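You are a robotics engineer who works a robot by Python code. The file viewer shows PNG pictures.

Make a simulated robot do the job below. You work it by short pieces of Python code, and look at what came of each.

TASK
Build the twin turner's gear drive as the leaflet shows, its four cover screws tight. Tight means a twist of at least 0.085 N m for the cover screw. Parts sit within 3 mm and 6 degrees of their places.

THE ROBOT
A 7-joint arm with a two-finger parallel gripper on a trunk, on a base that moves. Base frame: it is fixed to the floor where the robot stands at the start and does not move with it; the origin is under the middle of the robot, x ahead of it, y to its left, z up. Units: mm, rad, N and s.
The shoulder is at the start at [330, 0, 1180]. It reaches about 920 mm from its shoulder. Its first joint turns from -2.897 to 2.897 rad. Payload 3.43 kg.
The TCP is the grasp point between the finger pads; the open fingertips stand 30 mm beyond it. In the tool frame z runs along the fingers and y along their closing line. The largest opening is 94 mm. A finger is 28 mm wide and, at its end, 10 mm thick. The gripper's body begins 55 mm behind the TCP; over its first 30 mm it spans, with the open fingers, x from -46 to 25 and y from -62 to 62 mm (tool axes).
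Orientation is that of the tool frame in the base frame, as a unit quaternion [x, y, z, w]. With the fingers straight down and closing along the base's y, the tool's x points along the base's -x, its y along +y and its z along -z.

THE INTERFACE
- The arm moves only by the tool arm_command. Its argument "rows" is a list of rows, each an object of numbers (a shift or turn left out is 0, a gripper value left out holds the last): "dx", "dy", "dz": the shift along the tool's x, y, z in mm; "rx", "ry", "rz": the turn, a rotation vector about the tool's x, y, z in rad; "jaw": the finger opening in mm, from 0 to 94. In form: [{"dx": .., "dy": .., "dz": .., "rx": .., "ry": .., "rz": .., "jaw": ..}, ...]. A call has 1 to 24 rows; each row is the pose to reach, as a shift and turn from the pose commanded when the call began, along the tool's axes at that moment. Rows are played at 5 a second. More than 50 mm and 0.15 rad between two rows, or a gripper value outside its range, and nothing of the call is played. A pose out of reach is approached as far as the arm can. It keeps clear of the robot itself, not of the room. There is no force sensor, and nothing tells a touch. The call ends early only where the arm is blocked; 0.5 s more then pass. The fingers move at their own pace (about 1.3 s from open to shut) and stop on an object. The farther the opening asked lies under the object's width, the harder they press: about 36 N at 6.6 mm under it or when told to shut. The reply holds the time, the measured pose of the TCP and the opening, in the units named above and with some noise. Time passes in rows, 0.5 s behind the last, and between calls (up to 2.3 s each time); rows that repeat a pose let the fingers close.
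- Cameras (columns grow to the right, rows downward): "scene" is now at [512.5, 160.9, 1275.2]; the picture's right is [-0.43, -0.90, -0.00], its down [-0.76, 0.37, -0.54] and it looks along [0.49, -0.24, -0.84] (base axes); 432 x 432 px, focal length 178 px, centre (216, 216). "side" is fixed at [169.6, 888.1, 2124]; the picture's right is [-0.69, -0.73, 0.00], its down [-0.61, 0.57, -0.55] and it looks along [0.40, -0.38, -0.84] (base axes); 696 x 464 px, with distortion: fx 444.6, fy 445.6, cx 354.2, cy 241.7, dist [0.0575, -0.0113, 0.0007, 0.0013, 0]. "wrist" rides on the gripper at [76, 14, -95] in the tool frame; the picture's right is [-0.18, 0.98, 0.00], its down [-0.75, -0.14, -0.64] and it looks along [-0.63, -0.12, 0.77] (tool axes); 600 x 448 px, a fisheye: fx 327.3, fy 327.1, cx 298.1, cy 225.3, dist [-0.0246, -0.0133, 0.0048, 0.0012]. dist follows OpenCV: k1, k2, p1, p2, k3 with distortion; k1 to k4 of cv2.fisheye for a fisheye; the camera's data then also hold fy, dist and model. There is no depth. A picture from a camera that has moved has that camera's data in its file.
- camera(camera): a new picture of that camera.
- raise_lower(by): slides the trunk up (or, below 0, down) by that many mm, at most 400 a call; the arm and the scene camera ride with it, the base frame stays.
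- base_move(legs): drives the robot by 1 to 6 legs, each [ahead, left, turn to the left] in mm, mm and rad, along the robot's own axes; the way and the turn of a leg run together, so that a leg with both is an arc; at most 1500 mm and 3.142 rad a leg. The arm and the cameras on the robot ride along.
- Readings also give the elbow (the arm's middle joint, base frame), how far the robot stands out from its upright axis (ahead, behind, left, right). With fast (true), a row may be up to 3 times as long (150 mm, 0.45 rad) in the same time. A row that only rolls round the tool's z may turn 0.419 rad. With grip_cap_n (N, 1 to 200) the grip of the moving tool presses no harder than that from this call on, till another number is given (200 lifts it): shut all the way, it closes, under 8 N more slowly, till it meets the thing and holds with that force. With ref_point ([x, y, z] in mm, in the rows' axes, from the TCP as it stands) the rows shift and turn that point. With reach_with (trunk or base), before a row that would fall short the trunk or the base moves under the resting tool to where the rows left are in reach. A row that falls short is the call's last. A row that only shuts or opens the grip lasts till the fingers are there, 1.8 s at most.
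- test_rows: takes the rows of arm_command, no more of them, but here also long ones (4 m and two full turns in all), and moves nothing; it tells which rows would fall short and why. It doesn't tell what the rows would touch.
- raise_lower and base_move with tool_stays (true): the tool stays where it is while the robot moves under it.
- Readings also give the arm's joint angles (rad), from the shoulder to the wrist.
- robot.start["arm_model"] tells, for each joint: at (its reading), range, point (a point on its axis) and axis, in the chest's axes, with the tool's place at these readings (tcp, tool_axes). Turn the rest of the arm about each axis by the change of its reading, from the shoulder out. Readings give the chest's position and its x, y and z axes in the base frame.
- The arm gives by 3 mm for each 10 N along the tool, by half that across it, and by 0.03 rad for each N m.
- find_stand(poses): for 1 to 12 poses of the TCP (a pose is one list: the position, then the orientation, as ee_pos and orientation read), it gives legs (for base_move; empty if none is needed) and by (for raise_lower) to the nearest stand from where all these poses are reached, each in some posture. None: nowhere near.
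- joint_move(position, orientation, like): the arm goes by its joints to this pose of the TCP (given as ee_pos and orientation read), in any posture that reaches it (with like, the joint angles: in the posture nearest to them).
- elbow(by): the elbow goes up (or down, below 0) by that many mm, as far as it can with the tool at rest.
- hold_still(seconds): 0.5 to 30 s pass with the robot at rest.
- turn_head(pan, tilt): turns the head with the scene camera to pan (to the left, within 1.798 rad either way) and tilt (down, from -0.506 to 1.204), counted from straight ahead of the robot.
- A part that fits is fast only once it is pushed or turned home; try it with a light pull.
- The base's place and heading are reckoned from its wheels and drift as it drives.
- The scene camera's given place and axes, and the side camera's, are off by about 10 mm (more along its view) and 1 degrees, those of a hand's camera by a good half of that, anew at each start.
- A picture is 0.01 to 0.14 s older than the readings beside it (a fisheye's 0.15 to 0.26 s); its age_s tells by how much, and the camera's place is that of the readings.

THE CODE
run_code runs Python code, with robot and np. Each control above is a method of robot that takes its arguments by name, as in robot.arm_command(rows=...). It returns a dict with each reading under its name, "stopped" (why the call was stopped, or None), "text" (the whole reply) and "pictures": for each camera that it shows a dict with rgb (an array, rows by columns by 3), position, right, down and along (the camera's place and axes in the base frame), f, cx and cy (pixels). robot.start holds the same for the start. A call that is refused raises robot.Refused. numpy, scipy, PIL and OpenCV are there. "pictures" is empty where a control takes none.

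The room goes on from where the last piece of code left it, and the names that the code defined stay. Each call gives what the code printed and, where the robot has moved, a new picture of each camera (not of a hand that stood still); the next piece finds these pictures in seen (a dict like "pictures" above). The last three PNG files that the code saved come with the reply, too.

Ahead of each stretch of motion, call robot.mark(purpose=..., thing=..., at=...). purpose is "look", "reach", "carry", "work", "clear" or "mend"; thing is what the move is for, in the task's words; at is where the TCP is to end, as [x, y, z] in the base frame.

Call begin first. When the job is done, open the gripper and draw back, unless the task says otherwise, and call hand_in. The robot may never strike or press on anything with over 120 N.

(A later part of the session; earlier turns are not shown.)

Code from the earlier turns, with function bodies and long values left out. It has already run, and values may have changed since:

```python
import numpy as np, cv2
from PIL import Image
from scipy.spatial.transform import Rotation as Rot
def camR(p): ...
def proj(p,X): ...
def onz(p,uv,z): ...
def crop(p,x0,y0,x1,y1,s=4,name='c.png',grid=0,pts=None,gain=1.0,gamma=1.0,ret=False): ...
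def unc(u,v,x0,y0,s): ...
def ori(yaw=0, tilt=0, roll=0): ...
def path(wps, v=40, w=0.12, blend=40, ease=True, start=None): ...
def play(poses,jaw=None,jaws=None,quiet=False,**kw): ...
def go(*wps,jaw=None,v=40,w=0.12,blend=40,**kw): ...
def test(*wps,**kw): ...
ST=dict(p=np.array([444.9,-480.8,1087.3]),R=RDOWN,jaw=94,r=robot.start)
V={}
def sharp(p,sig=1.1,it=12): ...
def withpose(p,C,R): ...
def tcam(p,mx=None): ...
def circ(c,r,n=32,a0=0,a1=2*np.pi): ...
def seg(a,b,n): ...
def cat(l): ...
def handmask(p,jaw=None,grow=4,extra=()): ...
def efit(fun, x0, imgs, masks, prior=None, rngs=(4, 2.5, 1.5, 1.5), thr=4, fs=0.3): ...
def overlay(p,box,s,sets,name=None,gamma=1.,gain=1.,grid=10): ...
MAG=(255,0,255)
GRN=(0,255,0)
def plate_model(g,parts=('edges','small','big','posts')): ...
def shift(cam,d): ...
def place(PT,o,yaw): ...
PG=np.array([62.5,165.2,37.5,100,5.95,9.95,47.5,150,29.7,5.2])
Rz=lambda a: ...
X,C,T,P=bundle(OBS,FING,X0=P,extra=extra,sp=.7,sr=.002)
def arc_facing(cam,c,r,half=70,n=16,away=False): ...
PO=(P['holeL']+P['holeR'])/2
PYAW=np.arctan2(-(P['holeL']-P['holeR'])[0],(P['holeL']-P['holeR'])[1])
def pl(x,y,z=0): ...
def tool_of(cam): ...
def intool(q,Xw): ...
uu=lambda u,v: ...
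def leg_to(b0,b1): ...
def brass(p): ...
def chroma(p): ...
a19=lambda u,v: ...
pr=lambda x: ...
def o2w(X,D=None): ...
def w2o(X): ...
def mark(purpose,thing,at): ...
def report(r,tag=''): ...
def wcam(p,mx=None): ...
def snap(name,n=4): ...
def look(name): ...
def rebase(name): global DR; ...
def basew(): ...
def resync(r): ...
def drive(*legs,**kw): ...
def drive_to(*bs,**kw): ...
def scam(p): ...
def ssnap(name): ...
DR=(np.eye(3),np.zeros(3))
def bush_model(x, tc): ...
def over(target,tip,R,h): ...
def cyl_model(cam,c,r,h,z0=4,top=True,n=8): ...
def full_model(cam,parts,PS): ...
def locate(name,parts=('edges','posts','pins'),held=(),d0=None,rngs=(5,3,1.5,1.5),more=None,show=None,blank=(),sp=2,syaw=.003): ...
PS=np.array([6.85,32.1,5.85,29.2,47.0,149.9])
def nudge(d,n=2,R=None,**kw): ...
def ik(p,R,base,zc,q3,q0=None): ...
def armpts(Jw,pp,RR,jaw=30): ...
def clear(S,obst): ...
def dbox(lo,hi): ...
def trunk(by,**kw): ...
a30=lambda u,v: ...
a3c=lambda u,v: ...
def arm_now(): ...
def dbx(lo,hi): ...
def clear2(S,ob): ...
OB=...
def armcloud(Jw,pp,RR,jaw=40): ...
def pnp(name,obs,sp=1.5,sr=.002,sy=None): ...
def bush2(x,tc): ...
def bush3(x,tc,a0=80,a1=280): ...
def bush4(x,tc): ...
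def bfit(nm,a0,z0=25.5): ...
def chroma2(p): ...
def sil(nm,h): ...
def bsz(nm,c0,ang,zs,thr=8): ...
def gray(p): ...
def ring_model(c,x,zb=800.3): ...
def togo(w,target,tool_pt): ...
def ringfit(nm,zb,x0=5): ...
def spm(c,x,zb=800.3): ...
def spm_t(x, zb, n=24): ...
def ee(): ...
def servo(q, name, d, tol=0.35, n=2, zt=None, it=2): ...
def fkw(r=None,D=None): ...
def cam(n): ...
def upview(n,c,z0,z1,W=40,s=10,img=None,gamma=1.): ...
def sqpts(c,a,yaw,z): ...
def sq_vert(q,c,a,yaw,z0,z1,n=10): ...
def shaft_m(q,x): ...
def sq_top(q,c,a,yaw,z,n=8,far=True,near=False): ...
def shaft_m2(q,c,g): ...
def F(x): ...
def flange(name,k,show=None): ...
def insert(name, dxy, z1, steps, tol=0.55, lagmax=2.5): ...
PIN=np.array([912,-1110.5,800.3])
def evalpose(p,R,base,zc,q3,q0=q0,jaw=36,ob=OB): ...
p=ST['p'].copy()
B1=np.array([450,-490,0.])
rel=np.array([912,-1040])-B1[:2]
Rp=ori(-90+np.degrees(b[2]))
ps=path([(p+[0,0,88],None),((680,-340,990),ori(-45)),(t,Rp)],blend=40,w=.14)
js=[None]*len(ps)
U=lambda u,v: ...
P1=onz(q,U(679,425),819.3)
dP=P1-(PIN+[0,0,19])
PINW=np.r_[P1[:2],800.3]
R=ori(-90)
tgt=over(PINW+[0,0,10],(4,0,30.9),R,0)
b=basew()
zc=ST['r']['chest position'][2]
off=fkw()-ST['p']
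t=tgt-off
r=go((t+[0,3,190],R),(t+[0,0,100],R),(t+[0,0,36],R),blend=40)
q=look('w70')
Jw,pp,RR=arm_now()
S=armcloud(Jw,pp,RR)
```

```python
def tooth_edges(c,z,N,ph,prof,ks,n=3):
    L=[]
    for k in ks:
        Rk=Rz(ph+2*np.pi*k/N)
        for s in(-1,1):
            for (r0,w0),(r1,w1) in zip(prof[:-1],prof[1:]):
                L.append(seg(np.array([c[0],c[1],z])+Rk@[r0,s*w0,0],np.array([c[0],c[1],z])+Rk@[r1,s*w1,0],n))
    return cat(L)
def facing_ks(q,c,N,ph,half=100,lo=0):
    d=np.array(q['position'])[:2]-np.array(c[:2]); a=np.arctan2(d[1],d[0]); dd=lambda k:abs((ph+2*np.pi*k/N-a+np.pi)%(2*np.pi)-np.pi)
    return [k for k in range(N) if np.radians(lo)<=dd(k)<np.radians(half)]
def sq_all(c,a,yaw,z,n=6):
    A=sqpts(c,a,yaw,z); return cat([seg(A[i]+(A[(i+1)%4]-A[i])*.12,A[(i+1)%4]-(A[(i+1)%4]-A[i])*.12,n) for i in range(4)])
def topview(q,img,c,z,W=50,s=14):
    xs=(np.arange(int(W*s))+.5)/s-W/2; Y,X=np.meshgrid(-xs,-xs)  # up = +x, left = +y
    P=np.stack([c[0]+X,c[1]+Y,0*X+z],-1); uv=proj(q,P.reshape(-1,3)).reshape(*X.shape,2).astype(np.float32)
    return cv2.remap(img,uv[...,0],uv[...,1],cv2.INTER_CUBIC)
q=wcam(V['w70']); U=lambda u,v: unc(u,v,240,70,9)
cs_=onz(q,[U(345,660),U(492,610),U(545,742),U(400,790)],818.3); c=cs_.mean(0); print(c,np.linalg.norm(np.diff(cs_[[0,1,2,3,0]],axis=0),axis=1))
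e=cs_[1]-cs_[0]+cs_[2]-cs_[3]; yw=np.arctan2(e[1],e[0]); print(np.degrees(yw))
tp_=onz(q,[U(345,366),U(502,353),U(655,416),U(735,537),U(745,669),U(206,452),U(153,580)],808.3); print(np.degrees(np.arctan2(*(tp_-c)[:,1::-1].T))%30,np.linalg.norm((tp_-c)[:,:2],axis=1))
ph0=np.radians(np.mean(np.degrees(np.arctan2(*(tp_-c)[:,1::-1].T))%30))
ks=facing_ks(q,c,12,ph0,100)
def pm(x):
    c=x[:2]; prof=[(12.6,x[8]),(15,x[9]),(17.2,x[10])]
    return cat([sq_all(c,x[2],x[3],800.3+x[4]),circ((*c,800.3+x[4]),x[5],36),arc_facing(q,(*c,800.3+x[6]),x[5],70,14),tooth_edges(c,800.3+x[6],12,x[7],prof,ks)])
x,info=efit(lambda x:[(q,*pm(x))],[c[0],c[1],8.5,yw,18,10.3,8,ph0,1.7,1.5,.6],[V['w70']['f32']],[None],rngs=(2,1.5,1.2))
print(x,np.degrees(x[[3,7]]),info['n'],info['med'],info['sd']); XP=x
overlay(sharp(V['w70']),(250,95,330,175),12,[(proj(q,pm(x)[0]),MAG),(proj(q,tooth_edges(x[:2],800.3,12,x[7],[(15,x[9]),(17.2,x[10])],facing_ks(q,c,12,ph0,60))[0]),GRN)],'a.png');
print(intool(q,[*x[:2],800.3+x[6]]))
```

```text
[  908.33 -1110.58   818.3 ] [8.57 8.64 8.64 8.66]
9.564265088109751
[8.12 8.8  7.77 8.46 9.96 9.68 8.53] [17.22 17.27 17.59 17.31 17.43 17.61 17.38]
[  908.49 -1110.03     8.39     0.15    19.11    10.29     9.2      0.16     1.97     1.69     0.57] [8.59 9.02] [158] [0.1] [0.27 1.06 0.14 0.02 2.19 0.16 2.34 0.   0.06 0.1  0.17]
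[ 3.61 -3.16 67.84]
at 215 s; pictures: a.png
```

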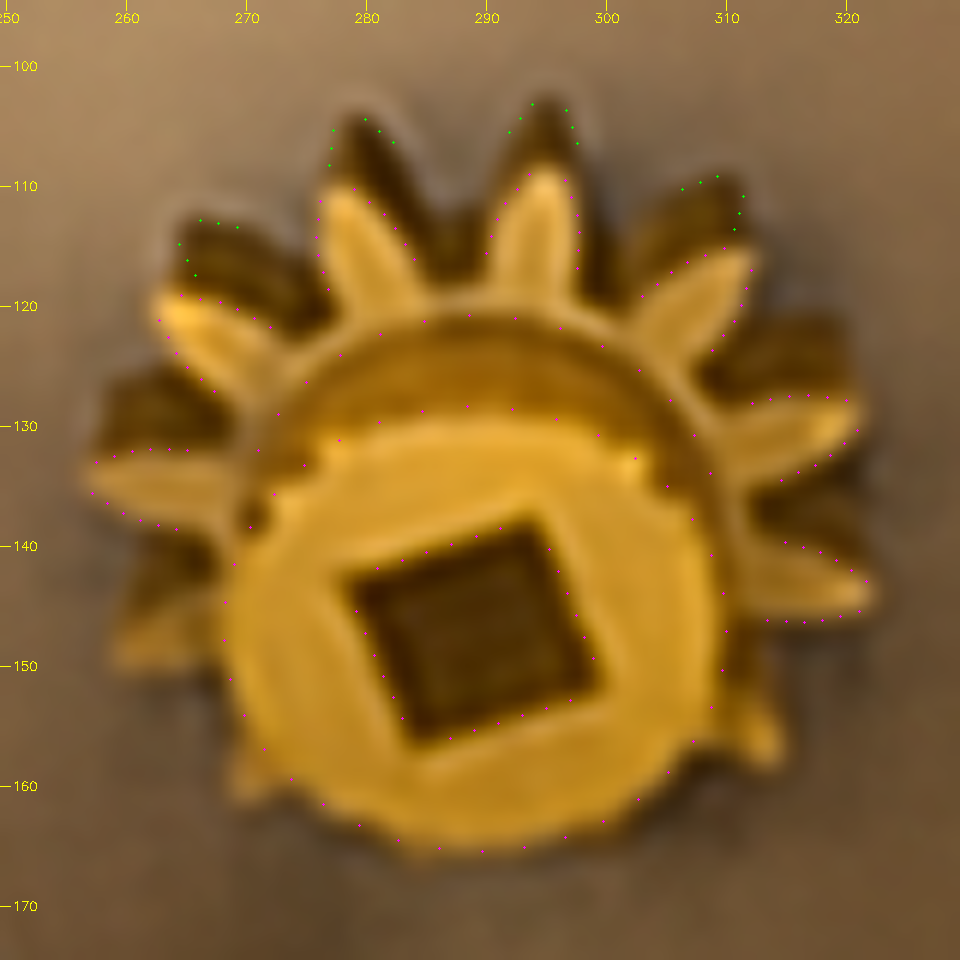

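```python
PC=np.array([908.35,-1110.55,808.3]); R=ori(-81.2)
tp=over(PC,(4,0,30.9),R,0.2); d=tp-q['tp']; f0=fkw(V['w70']['r']); print(d)
mark('reach','pinion',tp); p=ST['p'].copy()
r=go((p+[d[0],d[1],-18],R),(p+d+[0,0,1.5],R),v=16,blend=8,jaw=28); m=fkw()-(f0+d); print('miss',m)
Jw,pp,RR=arm_now(); S=armcloud(Jw,pp,RR,28); print(clear2({k:v-dP for k,v in S.items()},OB))
q=snap('w71')
crop(sharp(V['w71']),230,100,360,230,8,'a.png',grid=10)
```

```text
[ -2.6   -1.06 -37.96]
 t 216.1 ee [  905.78 -1113.98   841.5 ] ee-cmd [-4.87 -1.93  3.5 ] rot [-0.003, -0.003, -0.004] jaw 28.2 q [1.71, 1.26, -1.93, 0.82, 1.58, -1.1, 0.61] 
miss [-3.55 -0.7   1.12]
{'wall': (29, 'wrist'), 'straws': (31, 'fore'), 'rack': (41, 'finger')}
at 216 s; pictures: scene, wrist, side, a.png
```

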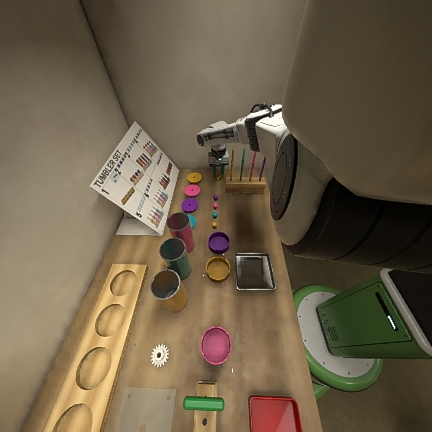

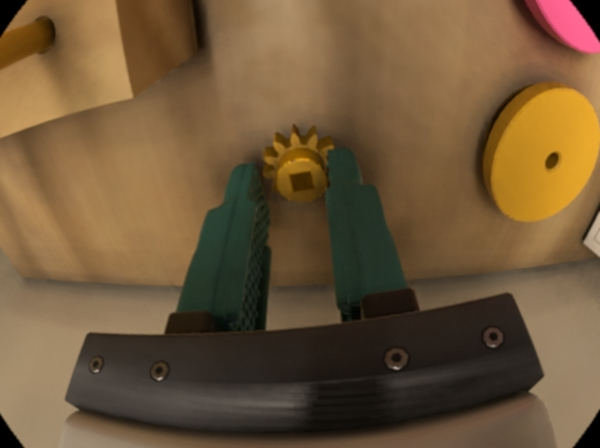

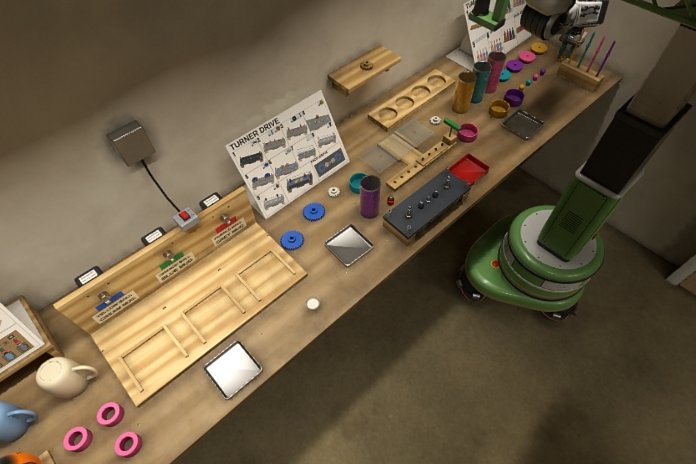

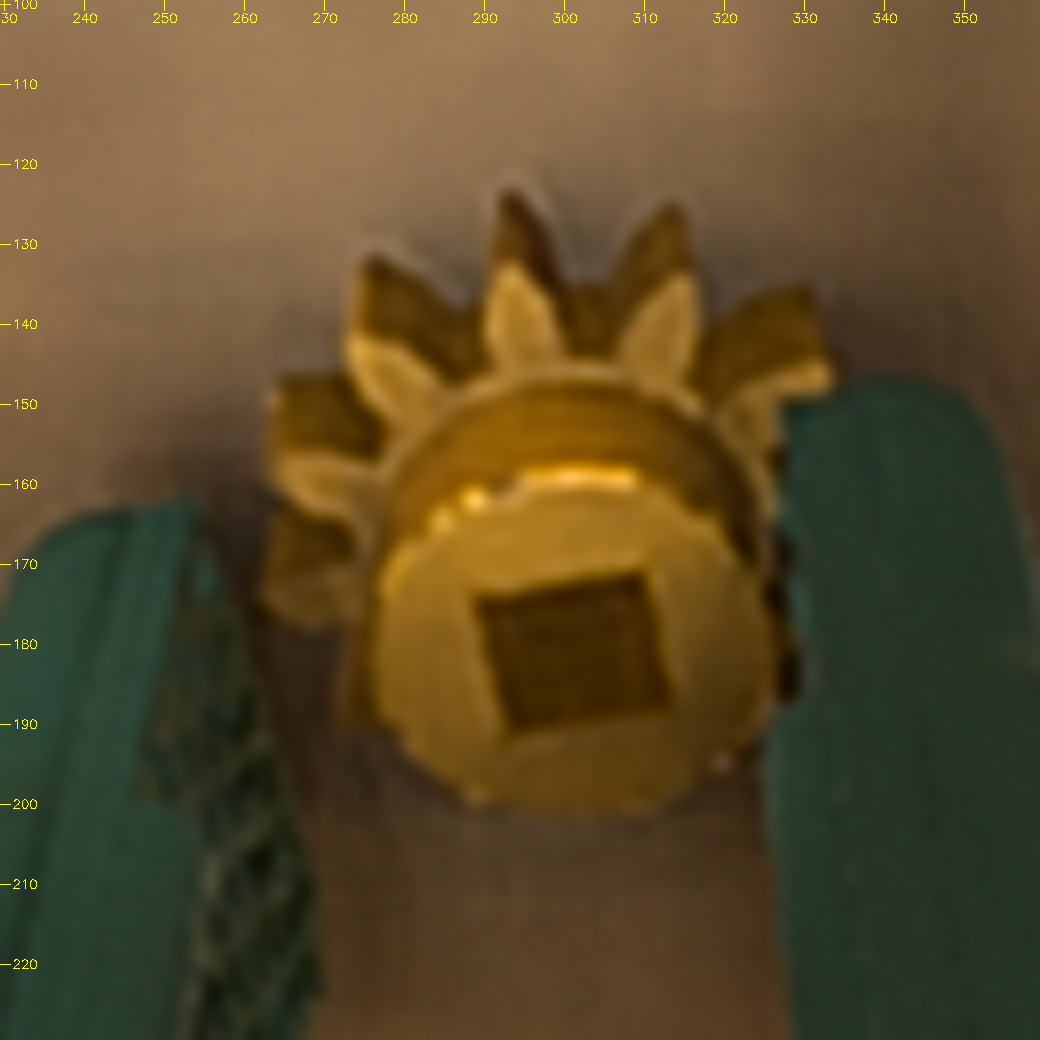

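```python
def pinm(q,c,zf,yaw,g,half=100,bottom=True):
    a,hh,rh,t,w0,w1,w2=g; ks=facing_ks(q,c,12,yaw,half); prof=[(12.6,w0),(15,w1),(17.2,w2)]
    L=[sq_all(c,a,yaw,zf+hh),arc_facing(q,(*c,zf+hh),rh,80,18,away=True),arc_facing(q,(*c,zf),rh,60,14),tooth_edges(c,zf,12,yaw,prof,ks)]
    if bottom: L.append(tooth_edges(c,zf-t,12,yaw,prof[1:],facing_ks(q,c,12,yaw,25)))
    return cat(L)
qa,qb=wcam(V['w70']),wcam(V['w71']); qb=shift(qb,np.r_[fkw(V['w71']['r'])-fkw(V['w70']['r'])-(qb['tp']-qa['tp']),0,0,0]); qb['tp'],qb['tR']=tool_of(qb)
def F(x):
    q2=shift(qb,np.r_[x[11:14],0,0,0]); return [(qa,*pinm(qa,x[:2],x[2],x[3],x[4:11])),(q2,*pinm(qb,x[:2],x[2],x[3],x[4:11]))]
x,info=efit(F,[908.35,-1110.55,808.3,np.radians(8.8),8.5,10,10.3,8,1.97,1.69,.57,0,0,0],[V['w70']['f32'],V['w71']['f32']],[None,handmask(V['w71'],grow=1)],rngs=(3,2,1.5,1.2),prior=lambda x:np.r_[x[11:14]/.7,(x[2]-x[7]-800.3)/1])
print(x,np.degrees(x[3]),info['n'],info['med'],info['sd']); f=F(x); GP=x[4:11].copy()
q2=f[1][0]; q2['tp'],q2['tR']=tool_of(q2); print('face centre in tool',intool(q2,x[:3]))
overlay(sharp(V['w71']),(250,115,345,210),10,[(proj(q2,f[1][1]),MAG)],'a.png');
```

```text
[  908.34 -1110.6    808.24     0.16     8.48     9.88    10.41     9.01     1.99     1.7      0.6      0.7      0.29     1.8 ] 8.959923944803968 [152, 127] [0.1, 0.14] [0.09 0.36 0.79 0.   0.06 0.09 0.06 0.19 0.04 0.04 0.07 0.09 0.16 0.33]
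face centre in tool [ 3.99  2.78 34.08]
at 216 s; pictures: a.png
```

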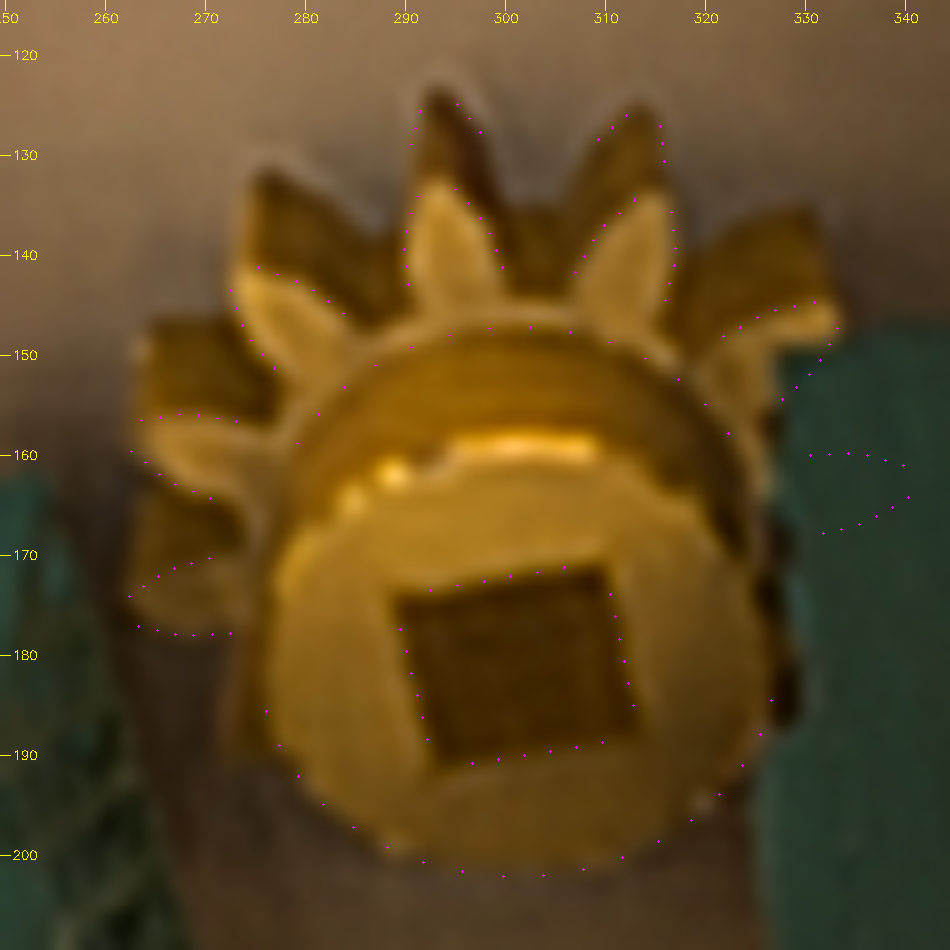

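```python
p=ST['p'].copy(); t=p+R.apply([0,2.6,1.9]); fb=fkw()
r=play([(t,R),(t,R)],jaws=[None,0]); print(fkw()-fb)
snap('w72'); tc=tcam(V['w72'])
def inhand(name,mfun,x0,prior=None,rngs=(3,2,1.5,1.2),show=None,box=(250,115,345,210),extra=()):
    # part upright in a frame that is the tool frame turned z-up: (x,y,z)->(-x,y,-z)
    tc=tcam(V[name]); M=np.diag([-1.,1,-1]); tu=withpose(tc,M@np.array(tc['position']),camR(tc)@M)
    x,info=efit(lambda x:[(tu,*mfun(tu,x))],x0,[V[name]['f32']],[handmask(V[name],grow=1,extra=extra)],rngs=rngs,prior=prior)
    print(name,'in hand: tool xyz',M@x[:3],'yaw',np.degrees(x[3]).round(2),x[4:],info['n'],info['med'],'sd',info['sd'])
    if show: overlay(sharp(V[name]),box,min(10,1300//(box[2]-box[0])),[(proj(tu,mfun(tu,x)[0]),MAG)],show,gamma=.8)
    return x
xp=inhand('w72',lambda tu,x:pinm(tu,x[:2],x[2],x[3],GP),[-4,0,-31.5,0],show='a.png')
```

```text
t 217.0 ee [  906.07 -1114.19   839.7 ] ee-cmd [-7.14 -2.53  3.6 ] rot [-0.001, -0.001, -0.004] jaw 19.7 q [1.7, 1.26, -1.93, 0.81, 1.58, -1.1, 0.61] 
[ 3.19  1.5  -1.64]
w72 in hand: tool xyz [ 4.31 -0.2  31.18] yaw -0.16 [] [90] [0.15] sd [0.16 0.06 0.29 0.  ]
at 217 s; pictures: scene, wrist, side, a.png
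```

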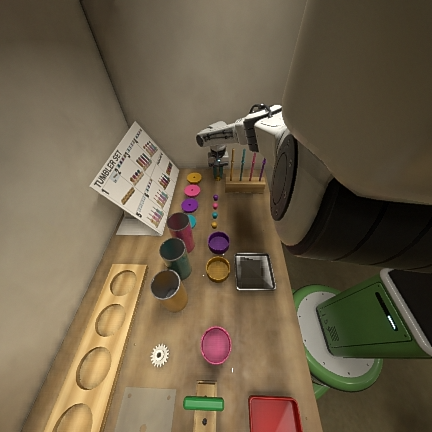

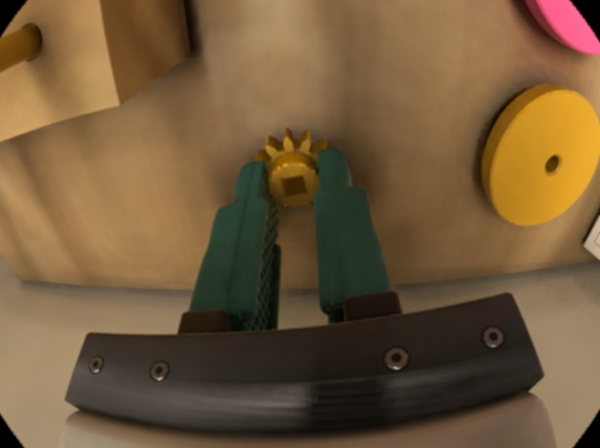

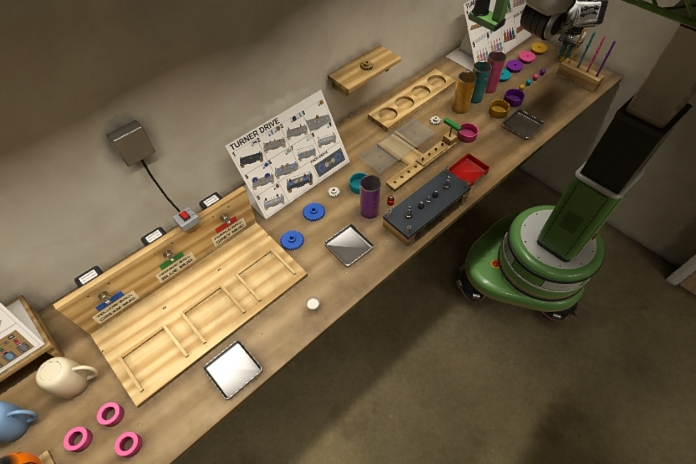

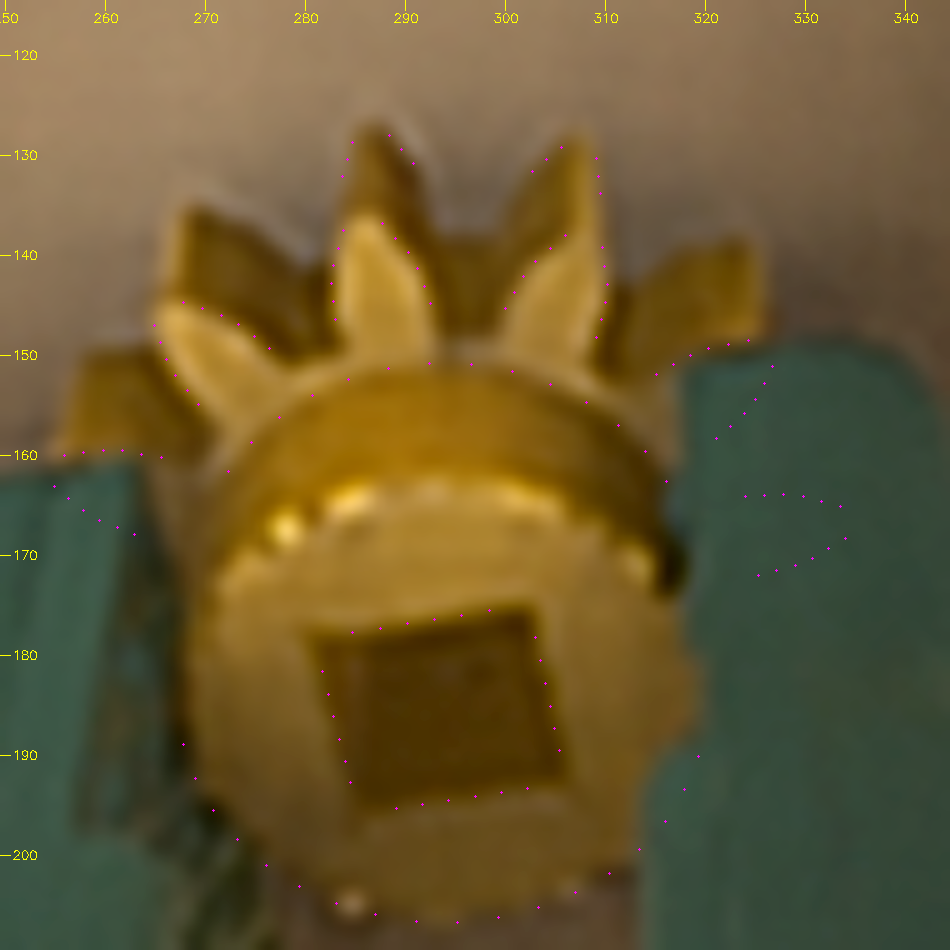

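```python
ns=['w56','w57','w52','w53','w67','w68','w62']; qs=[C[n] for n in ns]; M0=pl(0,0)
def mm(q,x):
    return cat([sq_vert(q,x[:2],x[3],x[2],861.7+13,861.7+x[4]-2.5,8),sq_top(q,x[:2],x[3],x[2],861.7+x[4],6)])
x,info=efit(lambda x:[(q,*mm(q,x)) for q in qs],[M0[0],M0[1],PYAW,7.9,27],[V[n]['f32'] for n in ns],[handmask(V[n],grow=2) for n in ns],rngs=(2.5,2,1.5,1.2))
print(x,x[:2]-M0[:2],np.degrees(x[2]),np.degrees(x[2]-PYAW),info['n'],info['med'],info['sd']); XM=x
l=[]
for n,q in zip(ns,qs):
    u=proj(q,M0+[0,0,15])[0]; l.append(overlay(sharp(V[n]),(u[0]-25,u[1]-35,u[0]+25,u[1]+35),8,[(proj(q,mm(q,x)[0]),MAG)],grid=0))
Image.fromarray(np.vstack([np.hstack([a[:550,:395] for a in l[:4]]),np.hstack([a[:550,:395] for a in l[3:7]])])).save('a.png')
```

```text
[739.23  12.43  -0.01   7.8   26.38] [0.3  0.19] -0.7830606566144651 0.08992803552010444 [29, 36, 36, 21, 28, 21, 22] [0.18, 0.29, 0.17, 0.36, 0.22, 0.21, 0.2] [0.03 0.02 0.01 0.03 0.08]
at 217 s; pictures: a.png
```

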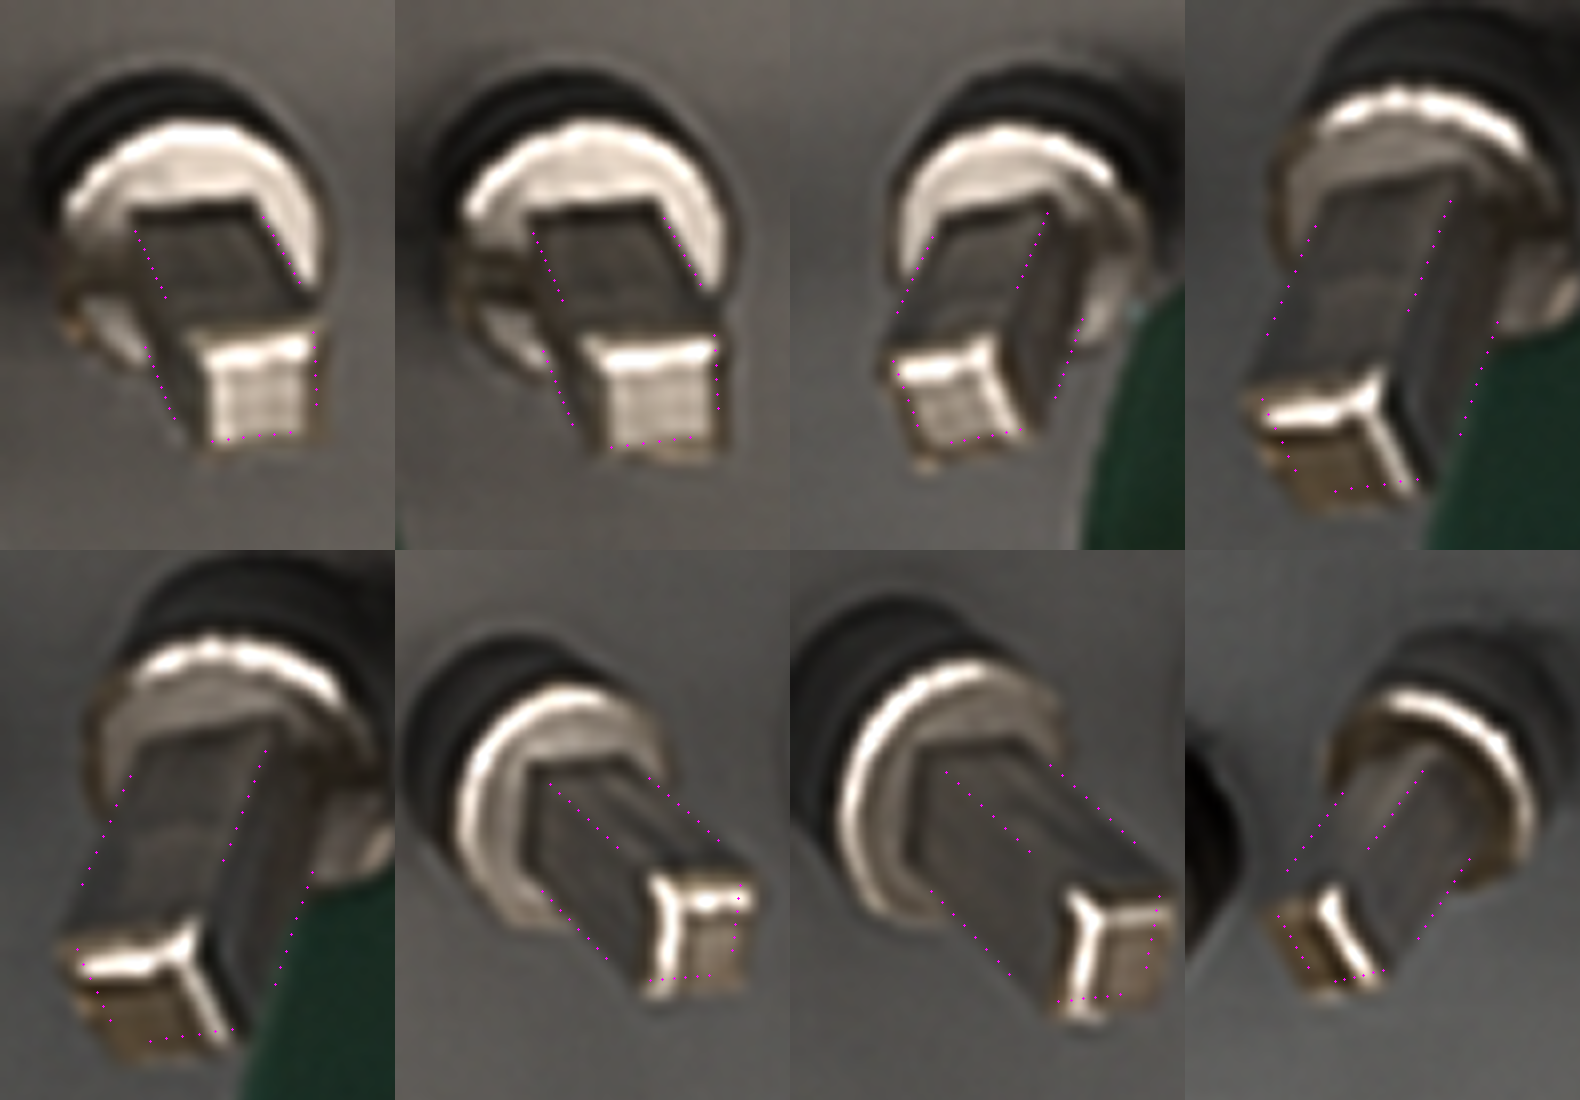

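```python
p=ST['p'].copy(); R=ST['R']; Rm=ori(np.degrees(PYAW))
fin=over(pl(0,0,10),(4.3,-.2,40.2),Rm,0)
mark('carry','pinion',fin)
r=go((p+[0,0,25],R),(p+[3,3,190],R),(p+[3,55,275],R),blend=50)
if not r['stopped']:
    r=drive_to((68,8,0.32))
    print(r['chest position'])
    if not r['stopped']:
        trunk(1180-r['chest position'][2]); print(ST['p'],fkw())
        t=fin+[0,0,29]
        test((t+[0,-130,42],ori(-15)),(t+[0,0,36],Rm),(t,Rm))
```

```text
t 219.3 ee [  914.67 -1057.35  1114.7 ] ee-cmd [-1.54 -0.69  3.6 ] rot [-0.003, -0.003, -0.004] jaw 19.7 q [2.02, 1.78, -1.8, 1.6, 1.78, -1.34, 0.98] 
 t 223.5 ee [ 690.15 -400.69 1113.4 ] ee-cmd [-1.61 -0.77  2.3 ] rot [-0.0, -0.004, -0.008] jaw 19.7 q [2.02, 1.78, -1.8, 1.6, 1.78, -1.34, 0.98] 
   base [77.63  2.61  0.33]
[393.3, 116.2, 1317.0]
 t 225.7 ee [ 689.24 -401.16  977.  ] ee-cmd [-2.52 -1.24  1.9 ] rot [-0.0, -0.004, -0.008] jaw 19.7 q [2.02, 1.78, -1.8, 1.6, 1.78, -1.34, 0.98] 
[ 691.76 -399.93  975.1 ] [ 690.62 -401.56  978.17]
14 rows
every row is in reach
at 226 s; pictures: scene, wrist, side
```

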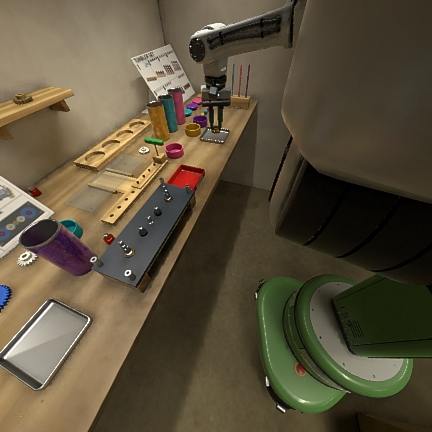

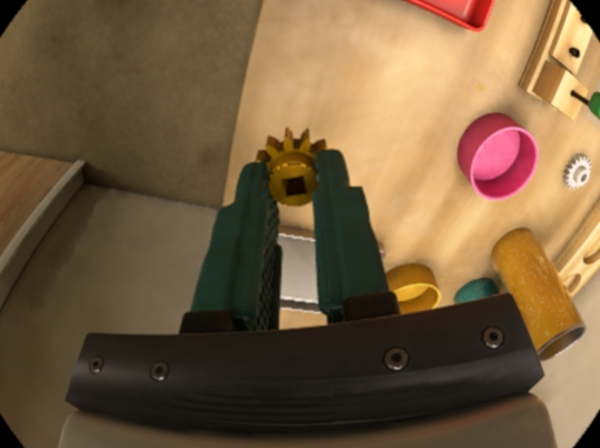

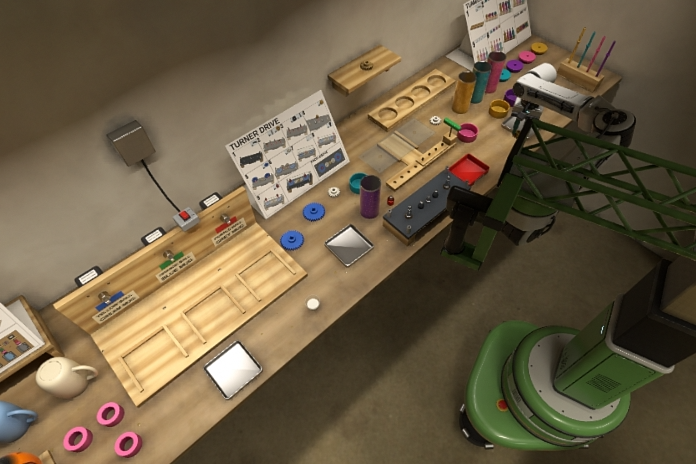

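```python
c5=ssnap('c5')
m=full_model(c5,('edges',),PS)
pts=[pl(s*47,t*149.9,32) for s in(-1,1) for t in(-1,1)]
overlay(sharp(V['c5']),(80,160,220,300),8,[(proj(c5,m[0]),MAG),(proj(c5,pts),GRN)],'a.png',grid=20)
crop(sharp(V['c5']),0,150,120,330,7,'b.png',grid=20)
```

```text
at 226 s; pictures: a.png, b.png
```

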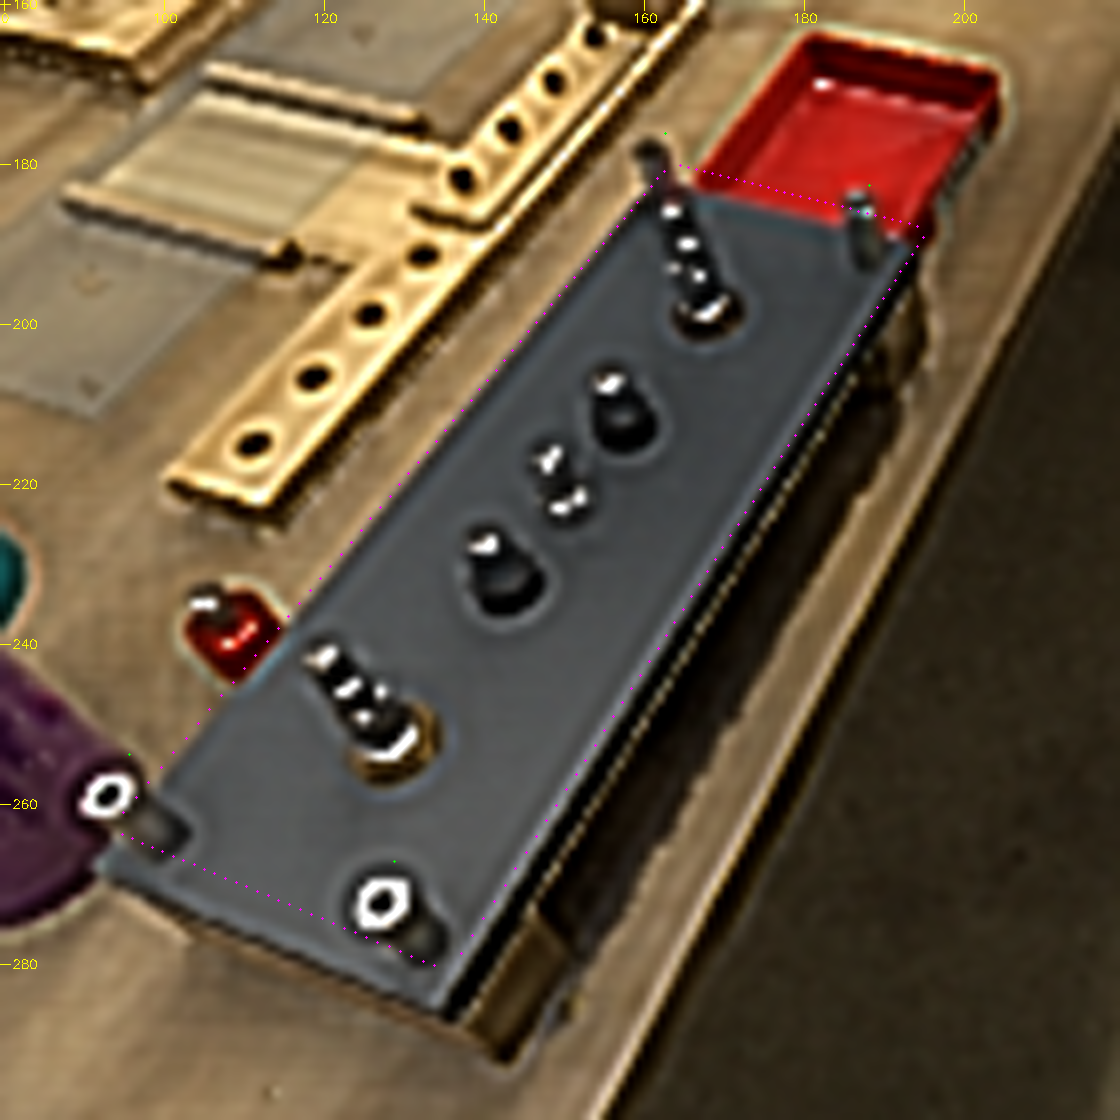

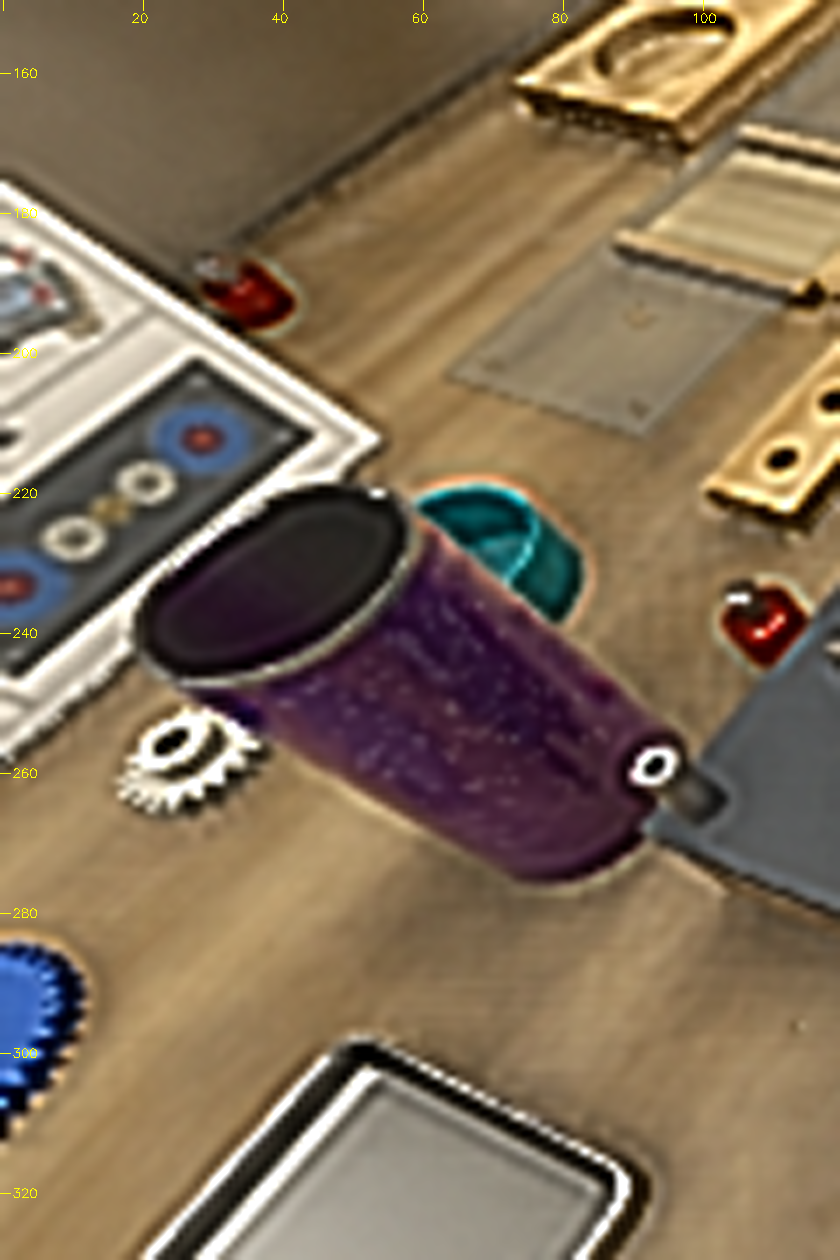

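```python
def scene_plate(name,d0=(0,0,0),rngs=(6,4,2,1.5),blank=()):
    c=scam(V[name]); m=plate_model(PG,('edges',)); mk=np.zeros((432,432),bool)
    for x0,y0,x1,y1 in blank: mk[y0:y1,x0:x1]=True
    f=lambda x:[(c,*place(m,PO+[x[0],x[1],0],PYAW+x[2]))]
    x,info=efit(f,d0,[V[name]['f32']],[mk],rngs=rngs); print(name,x[:2],round(x[2],4),info['n'],info['med']); return x,c,f(x)[0][1]
U=lambda u,v: unc(u,v,80,160,8)
for nm,uv,X in [('FL',U(107,796),pl(47,149.9,32.3)),('NL',U(382,903),pl(-47,149.9,32.3)),('NR',U(857,203),pl(-47,-149.9,32.3)),('FR',U(648,150),pl(47,-149.9,32.3))]: print(nm,onz(c5,uv,X[2])-X)
x5,_,m5=scene_plate('c5',(0,14,0))
c4=scam(V['c4']); overlay(sharp(V['c4']),(0,220,150,432),5,[(proj(c4,m[0]),MAG),(proj(c4,pts),GRN)],'a.png',grid=20)
x4,_,m4=scene_plate('c4',(0,5,0),rngs=(4,3,2,1.5))
```

```text
FL [-3.87 12.59  0.  ]
NL [-4.53 11.04  0.  ]
NR [-0.39 11.74  0.  ]
FR [ 0.94 11.81  0.  ]
c5 [-2.09 11.22] 0.016 [176] [0.17]
c4 [3.33 3.54] 0.0008 [166] [0.25]
at 226 s; pictures: a.png
```

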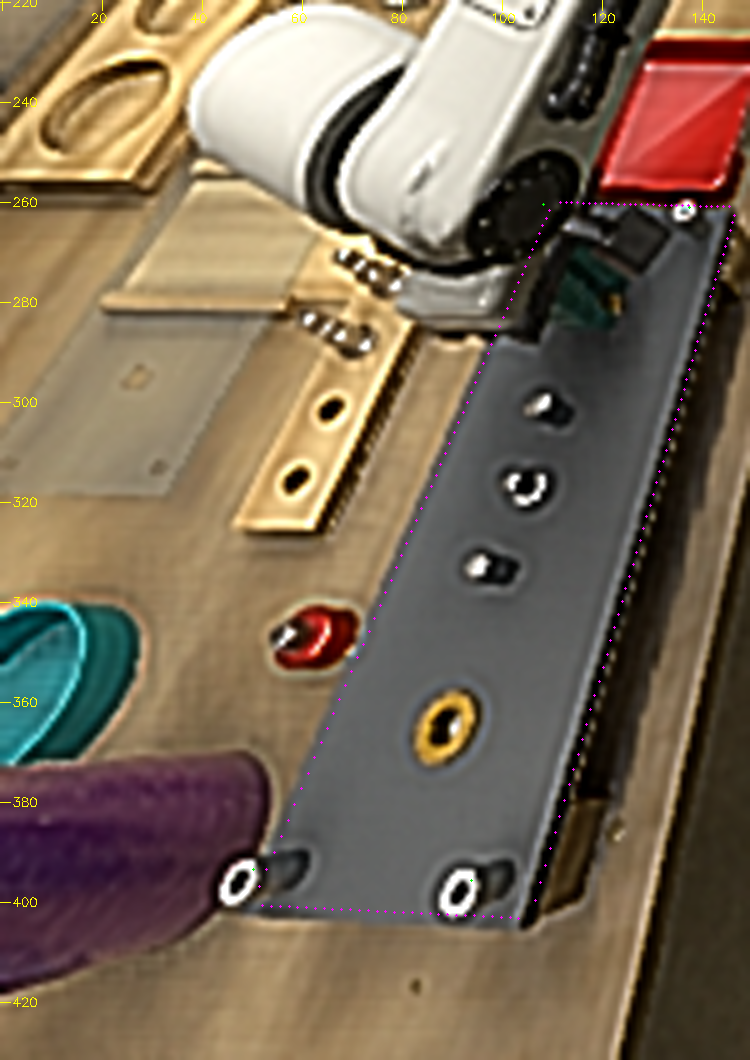

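```python
def rebase_by(d,yaw):
    global DR
    R=Rz(-yaw); t=PO-R@(PO+np.r_[d,0]); t[2]=0
    DR=(R@DR[0],R@DR[1]+t); ST['p']=R@ST['p']+t; ST['R']=Rot.from_matrix(R)*ST['R']; print('base',basew())
def fixR():
    # take the standing turn error out of my record of the commanded pose
    Rm=Rot.from_matrix(DR[0])*Rot.from_quat(ST['r']['orientation']); e=(Rm*ST['R'].inv()).as_rotvec(); ST['R']=Rot.from_rotvec([0,0,e[2]])*ST['R']; return e
rebase_by(x5[:2]-x4[:2],x5[2]-x4[2]); print(fixR())
off=fkw()-ST['p']; t=fin+[0,0,27]-off
r=go((t+[0,-150,46],ori(-18)),(t+[0,0,38],Rm),(t,Rm),blend=30,w=.14)
look('w73'); HPN=[((-14,23),(-19,19),(20,42))]
q=locate('w73',('edges','posts','pins'),held=HPN,sp=10,syaw=.02,rngs=(8,5,3,1.5,1.5),show='a.png')
print('motor top in tool',intool(q,pl(0.2,0.1,28.5)),np.degrees(Rot.from_matrix(q['tR']@Rm.as_matrix().T).as_rotvec()))
xp=inhand('w73',lambda tu,x:pinm(tu,x[:2],x[2],x[3],GP),xp,show='b.png')
```

```text
base [83.82  4.51  0.32]
[-0.   -0.   -0.01]
 t 229.0 ee [741.4   13.79 937.6 ] ee-cmd [-3.   -0.2   1.76] rot [-0.0, -0.002, 0.001] jaw 19.7 q [1.63, 1.77, -1.81, 2.5, 1.5, -1.27, 1.19] 
 t 229.5 ee [741.41  13.89 937.6 ] ee-cmd [-3.   -0.1   1.76] rot [-0.0, -0.002, 0.001] jaw 19.7 q [1.63, 1.77, -1.81, 2.5, 1.5, -1.27, 1.19] 
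w73 located: shift [-3.43 -1.43  1.56] [-0.0024, -0.0011, 0.0029] n [273] med [0.15] sd [0.1  0.13 0.06] tool-cmd [-6.32 -2.3   3.26]
motor top in tool [-0.87  0.75 48.9 ] [-0.09 -0.21  0.13]
w73 in hand: tool xyz [ 3.09 -0.5  33.44] yaw -0.36 [] [82] [0.25] sd [0.17 0.07 0.3  0.  ]
at 230 s; pictures: scene, wrist, side, a.png, b.png
```

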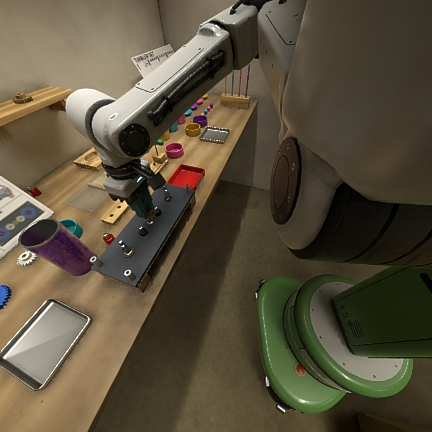

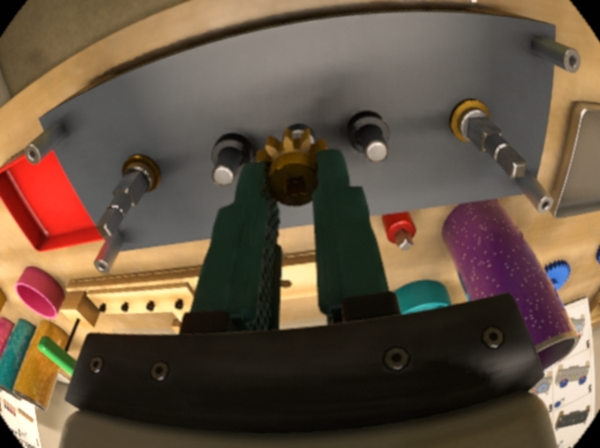

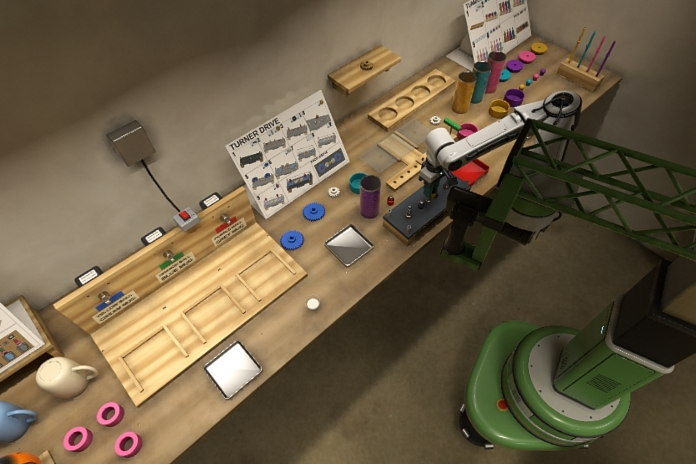

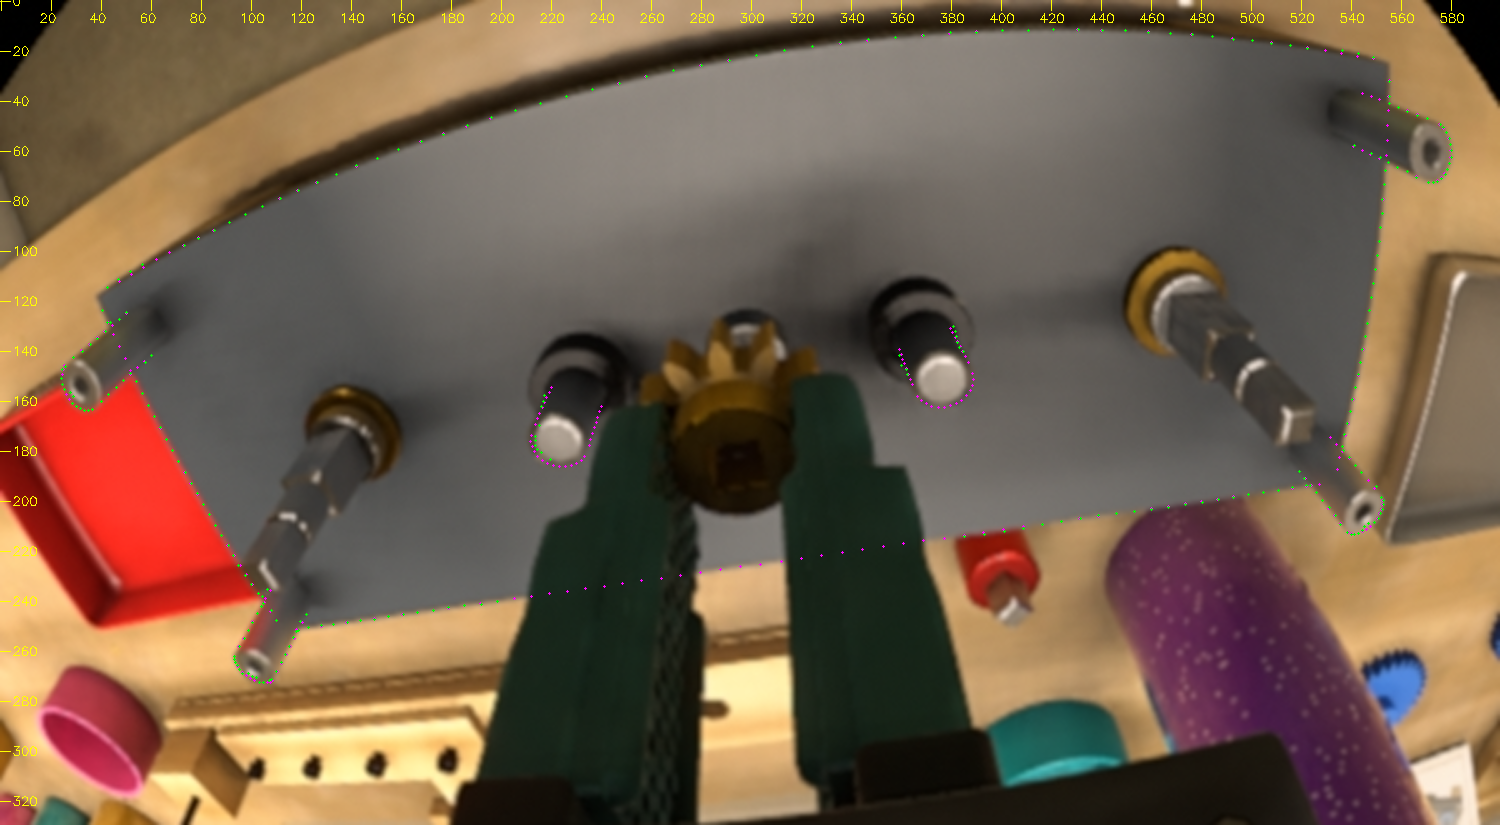

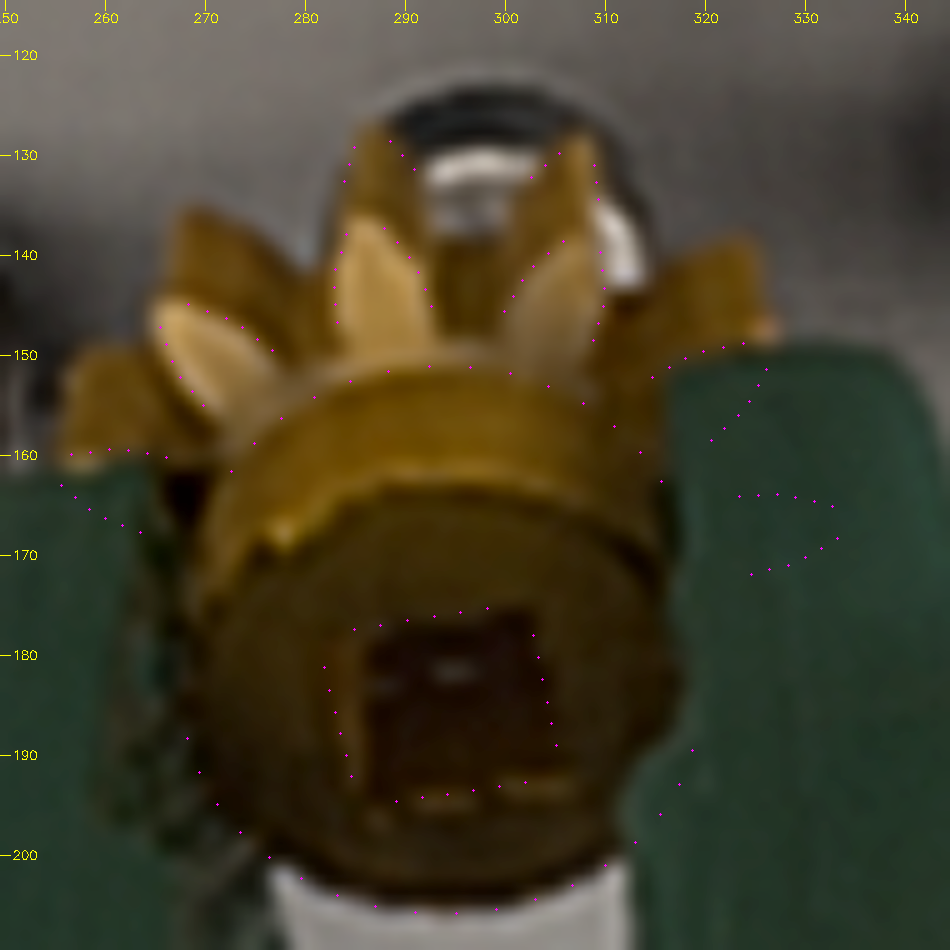

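```python
rebase('w73'); q=C['w73']
PT=(4.35,-.2,40.2); MT=pl(0.2,0.1,28.5)
d=togo(q,MT+[0,0,3],PT); print(d); p=ST['p'].copy()
play([(p+[d[0]*.8,d[1]*.8,-1],Rm),(p+[d[0],d[1],d[2]*.6],Rm),(p+d,Rm)],quiet=True)
look('w74'); q=locate('w74',('edges','posts','pins'),held=HPN,sp=4)
print('motor top in tool',intool(q,MT),np.degrees(Rot.from_matrix(q['tR']@Rm.as_matrix().T).as_rotvec()),fkw()-q['tp'])
```

```text
rebased by 0.0029 base in world [79.72  1.42  0.32]
[ 5.26  0.87 -5.68]
 t 231.3 ee [742.5   12.86 932.7 ] ee-cmd [-3.73 -0.58  2.55] rot [-0.0, -0.002, 0.004] jaw 19.7 q [1.61, 1.76, -1.83, 2.48, 1.48, -1.26, 1.19] 
w74 located: shift [0.95 0.23 0.55] [-0.002, -0.0021, -0.0038] n [250] med [0.2] sd [0.11 0.12 0.07] tool-cmd [-2.55 -0.49  3.32]
motor top in tool [ 4.66 -0.59 43.26] [-0.11 -0.17  0.12] [ 0.    1.23 -0.6 ]
at 231 s; pictures: scene, wrist, side
```

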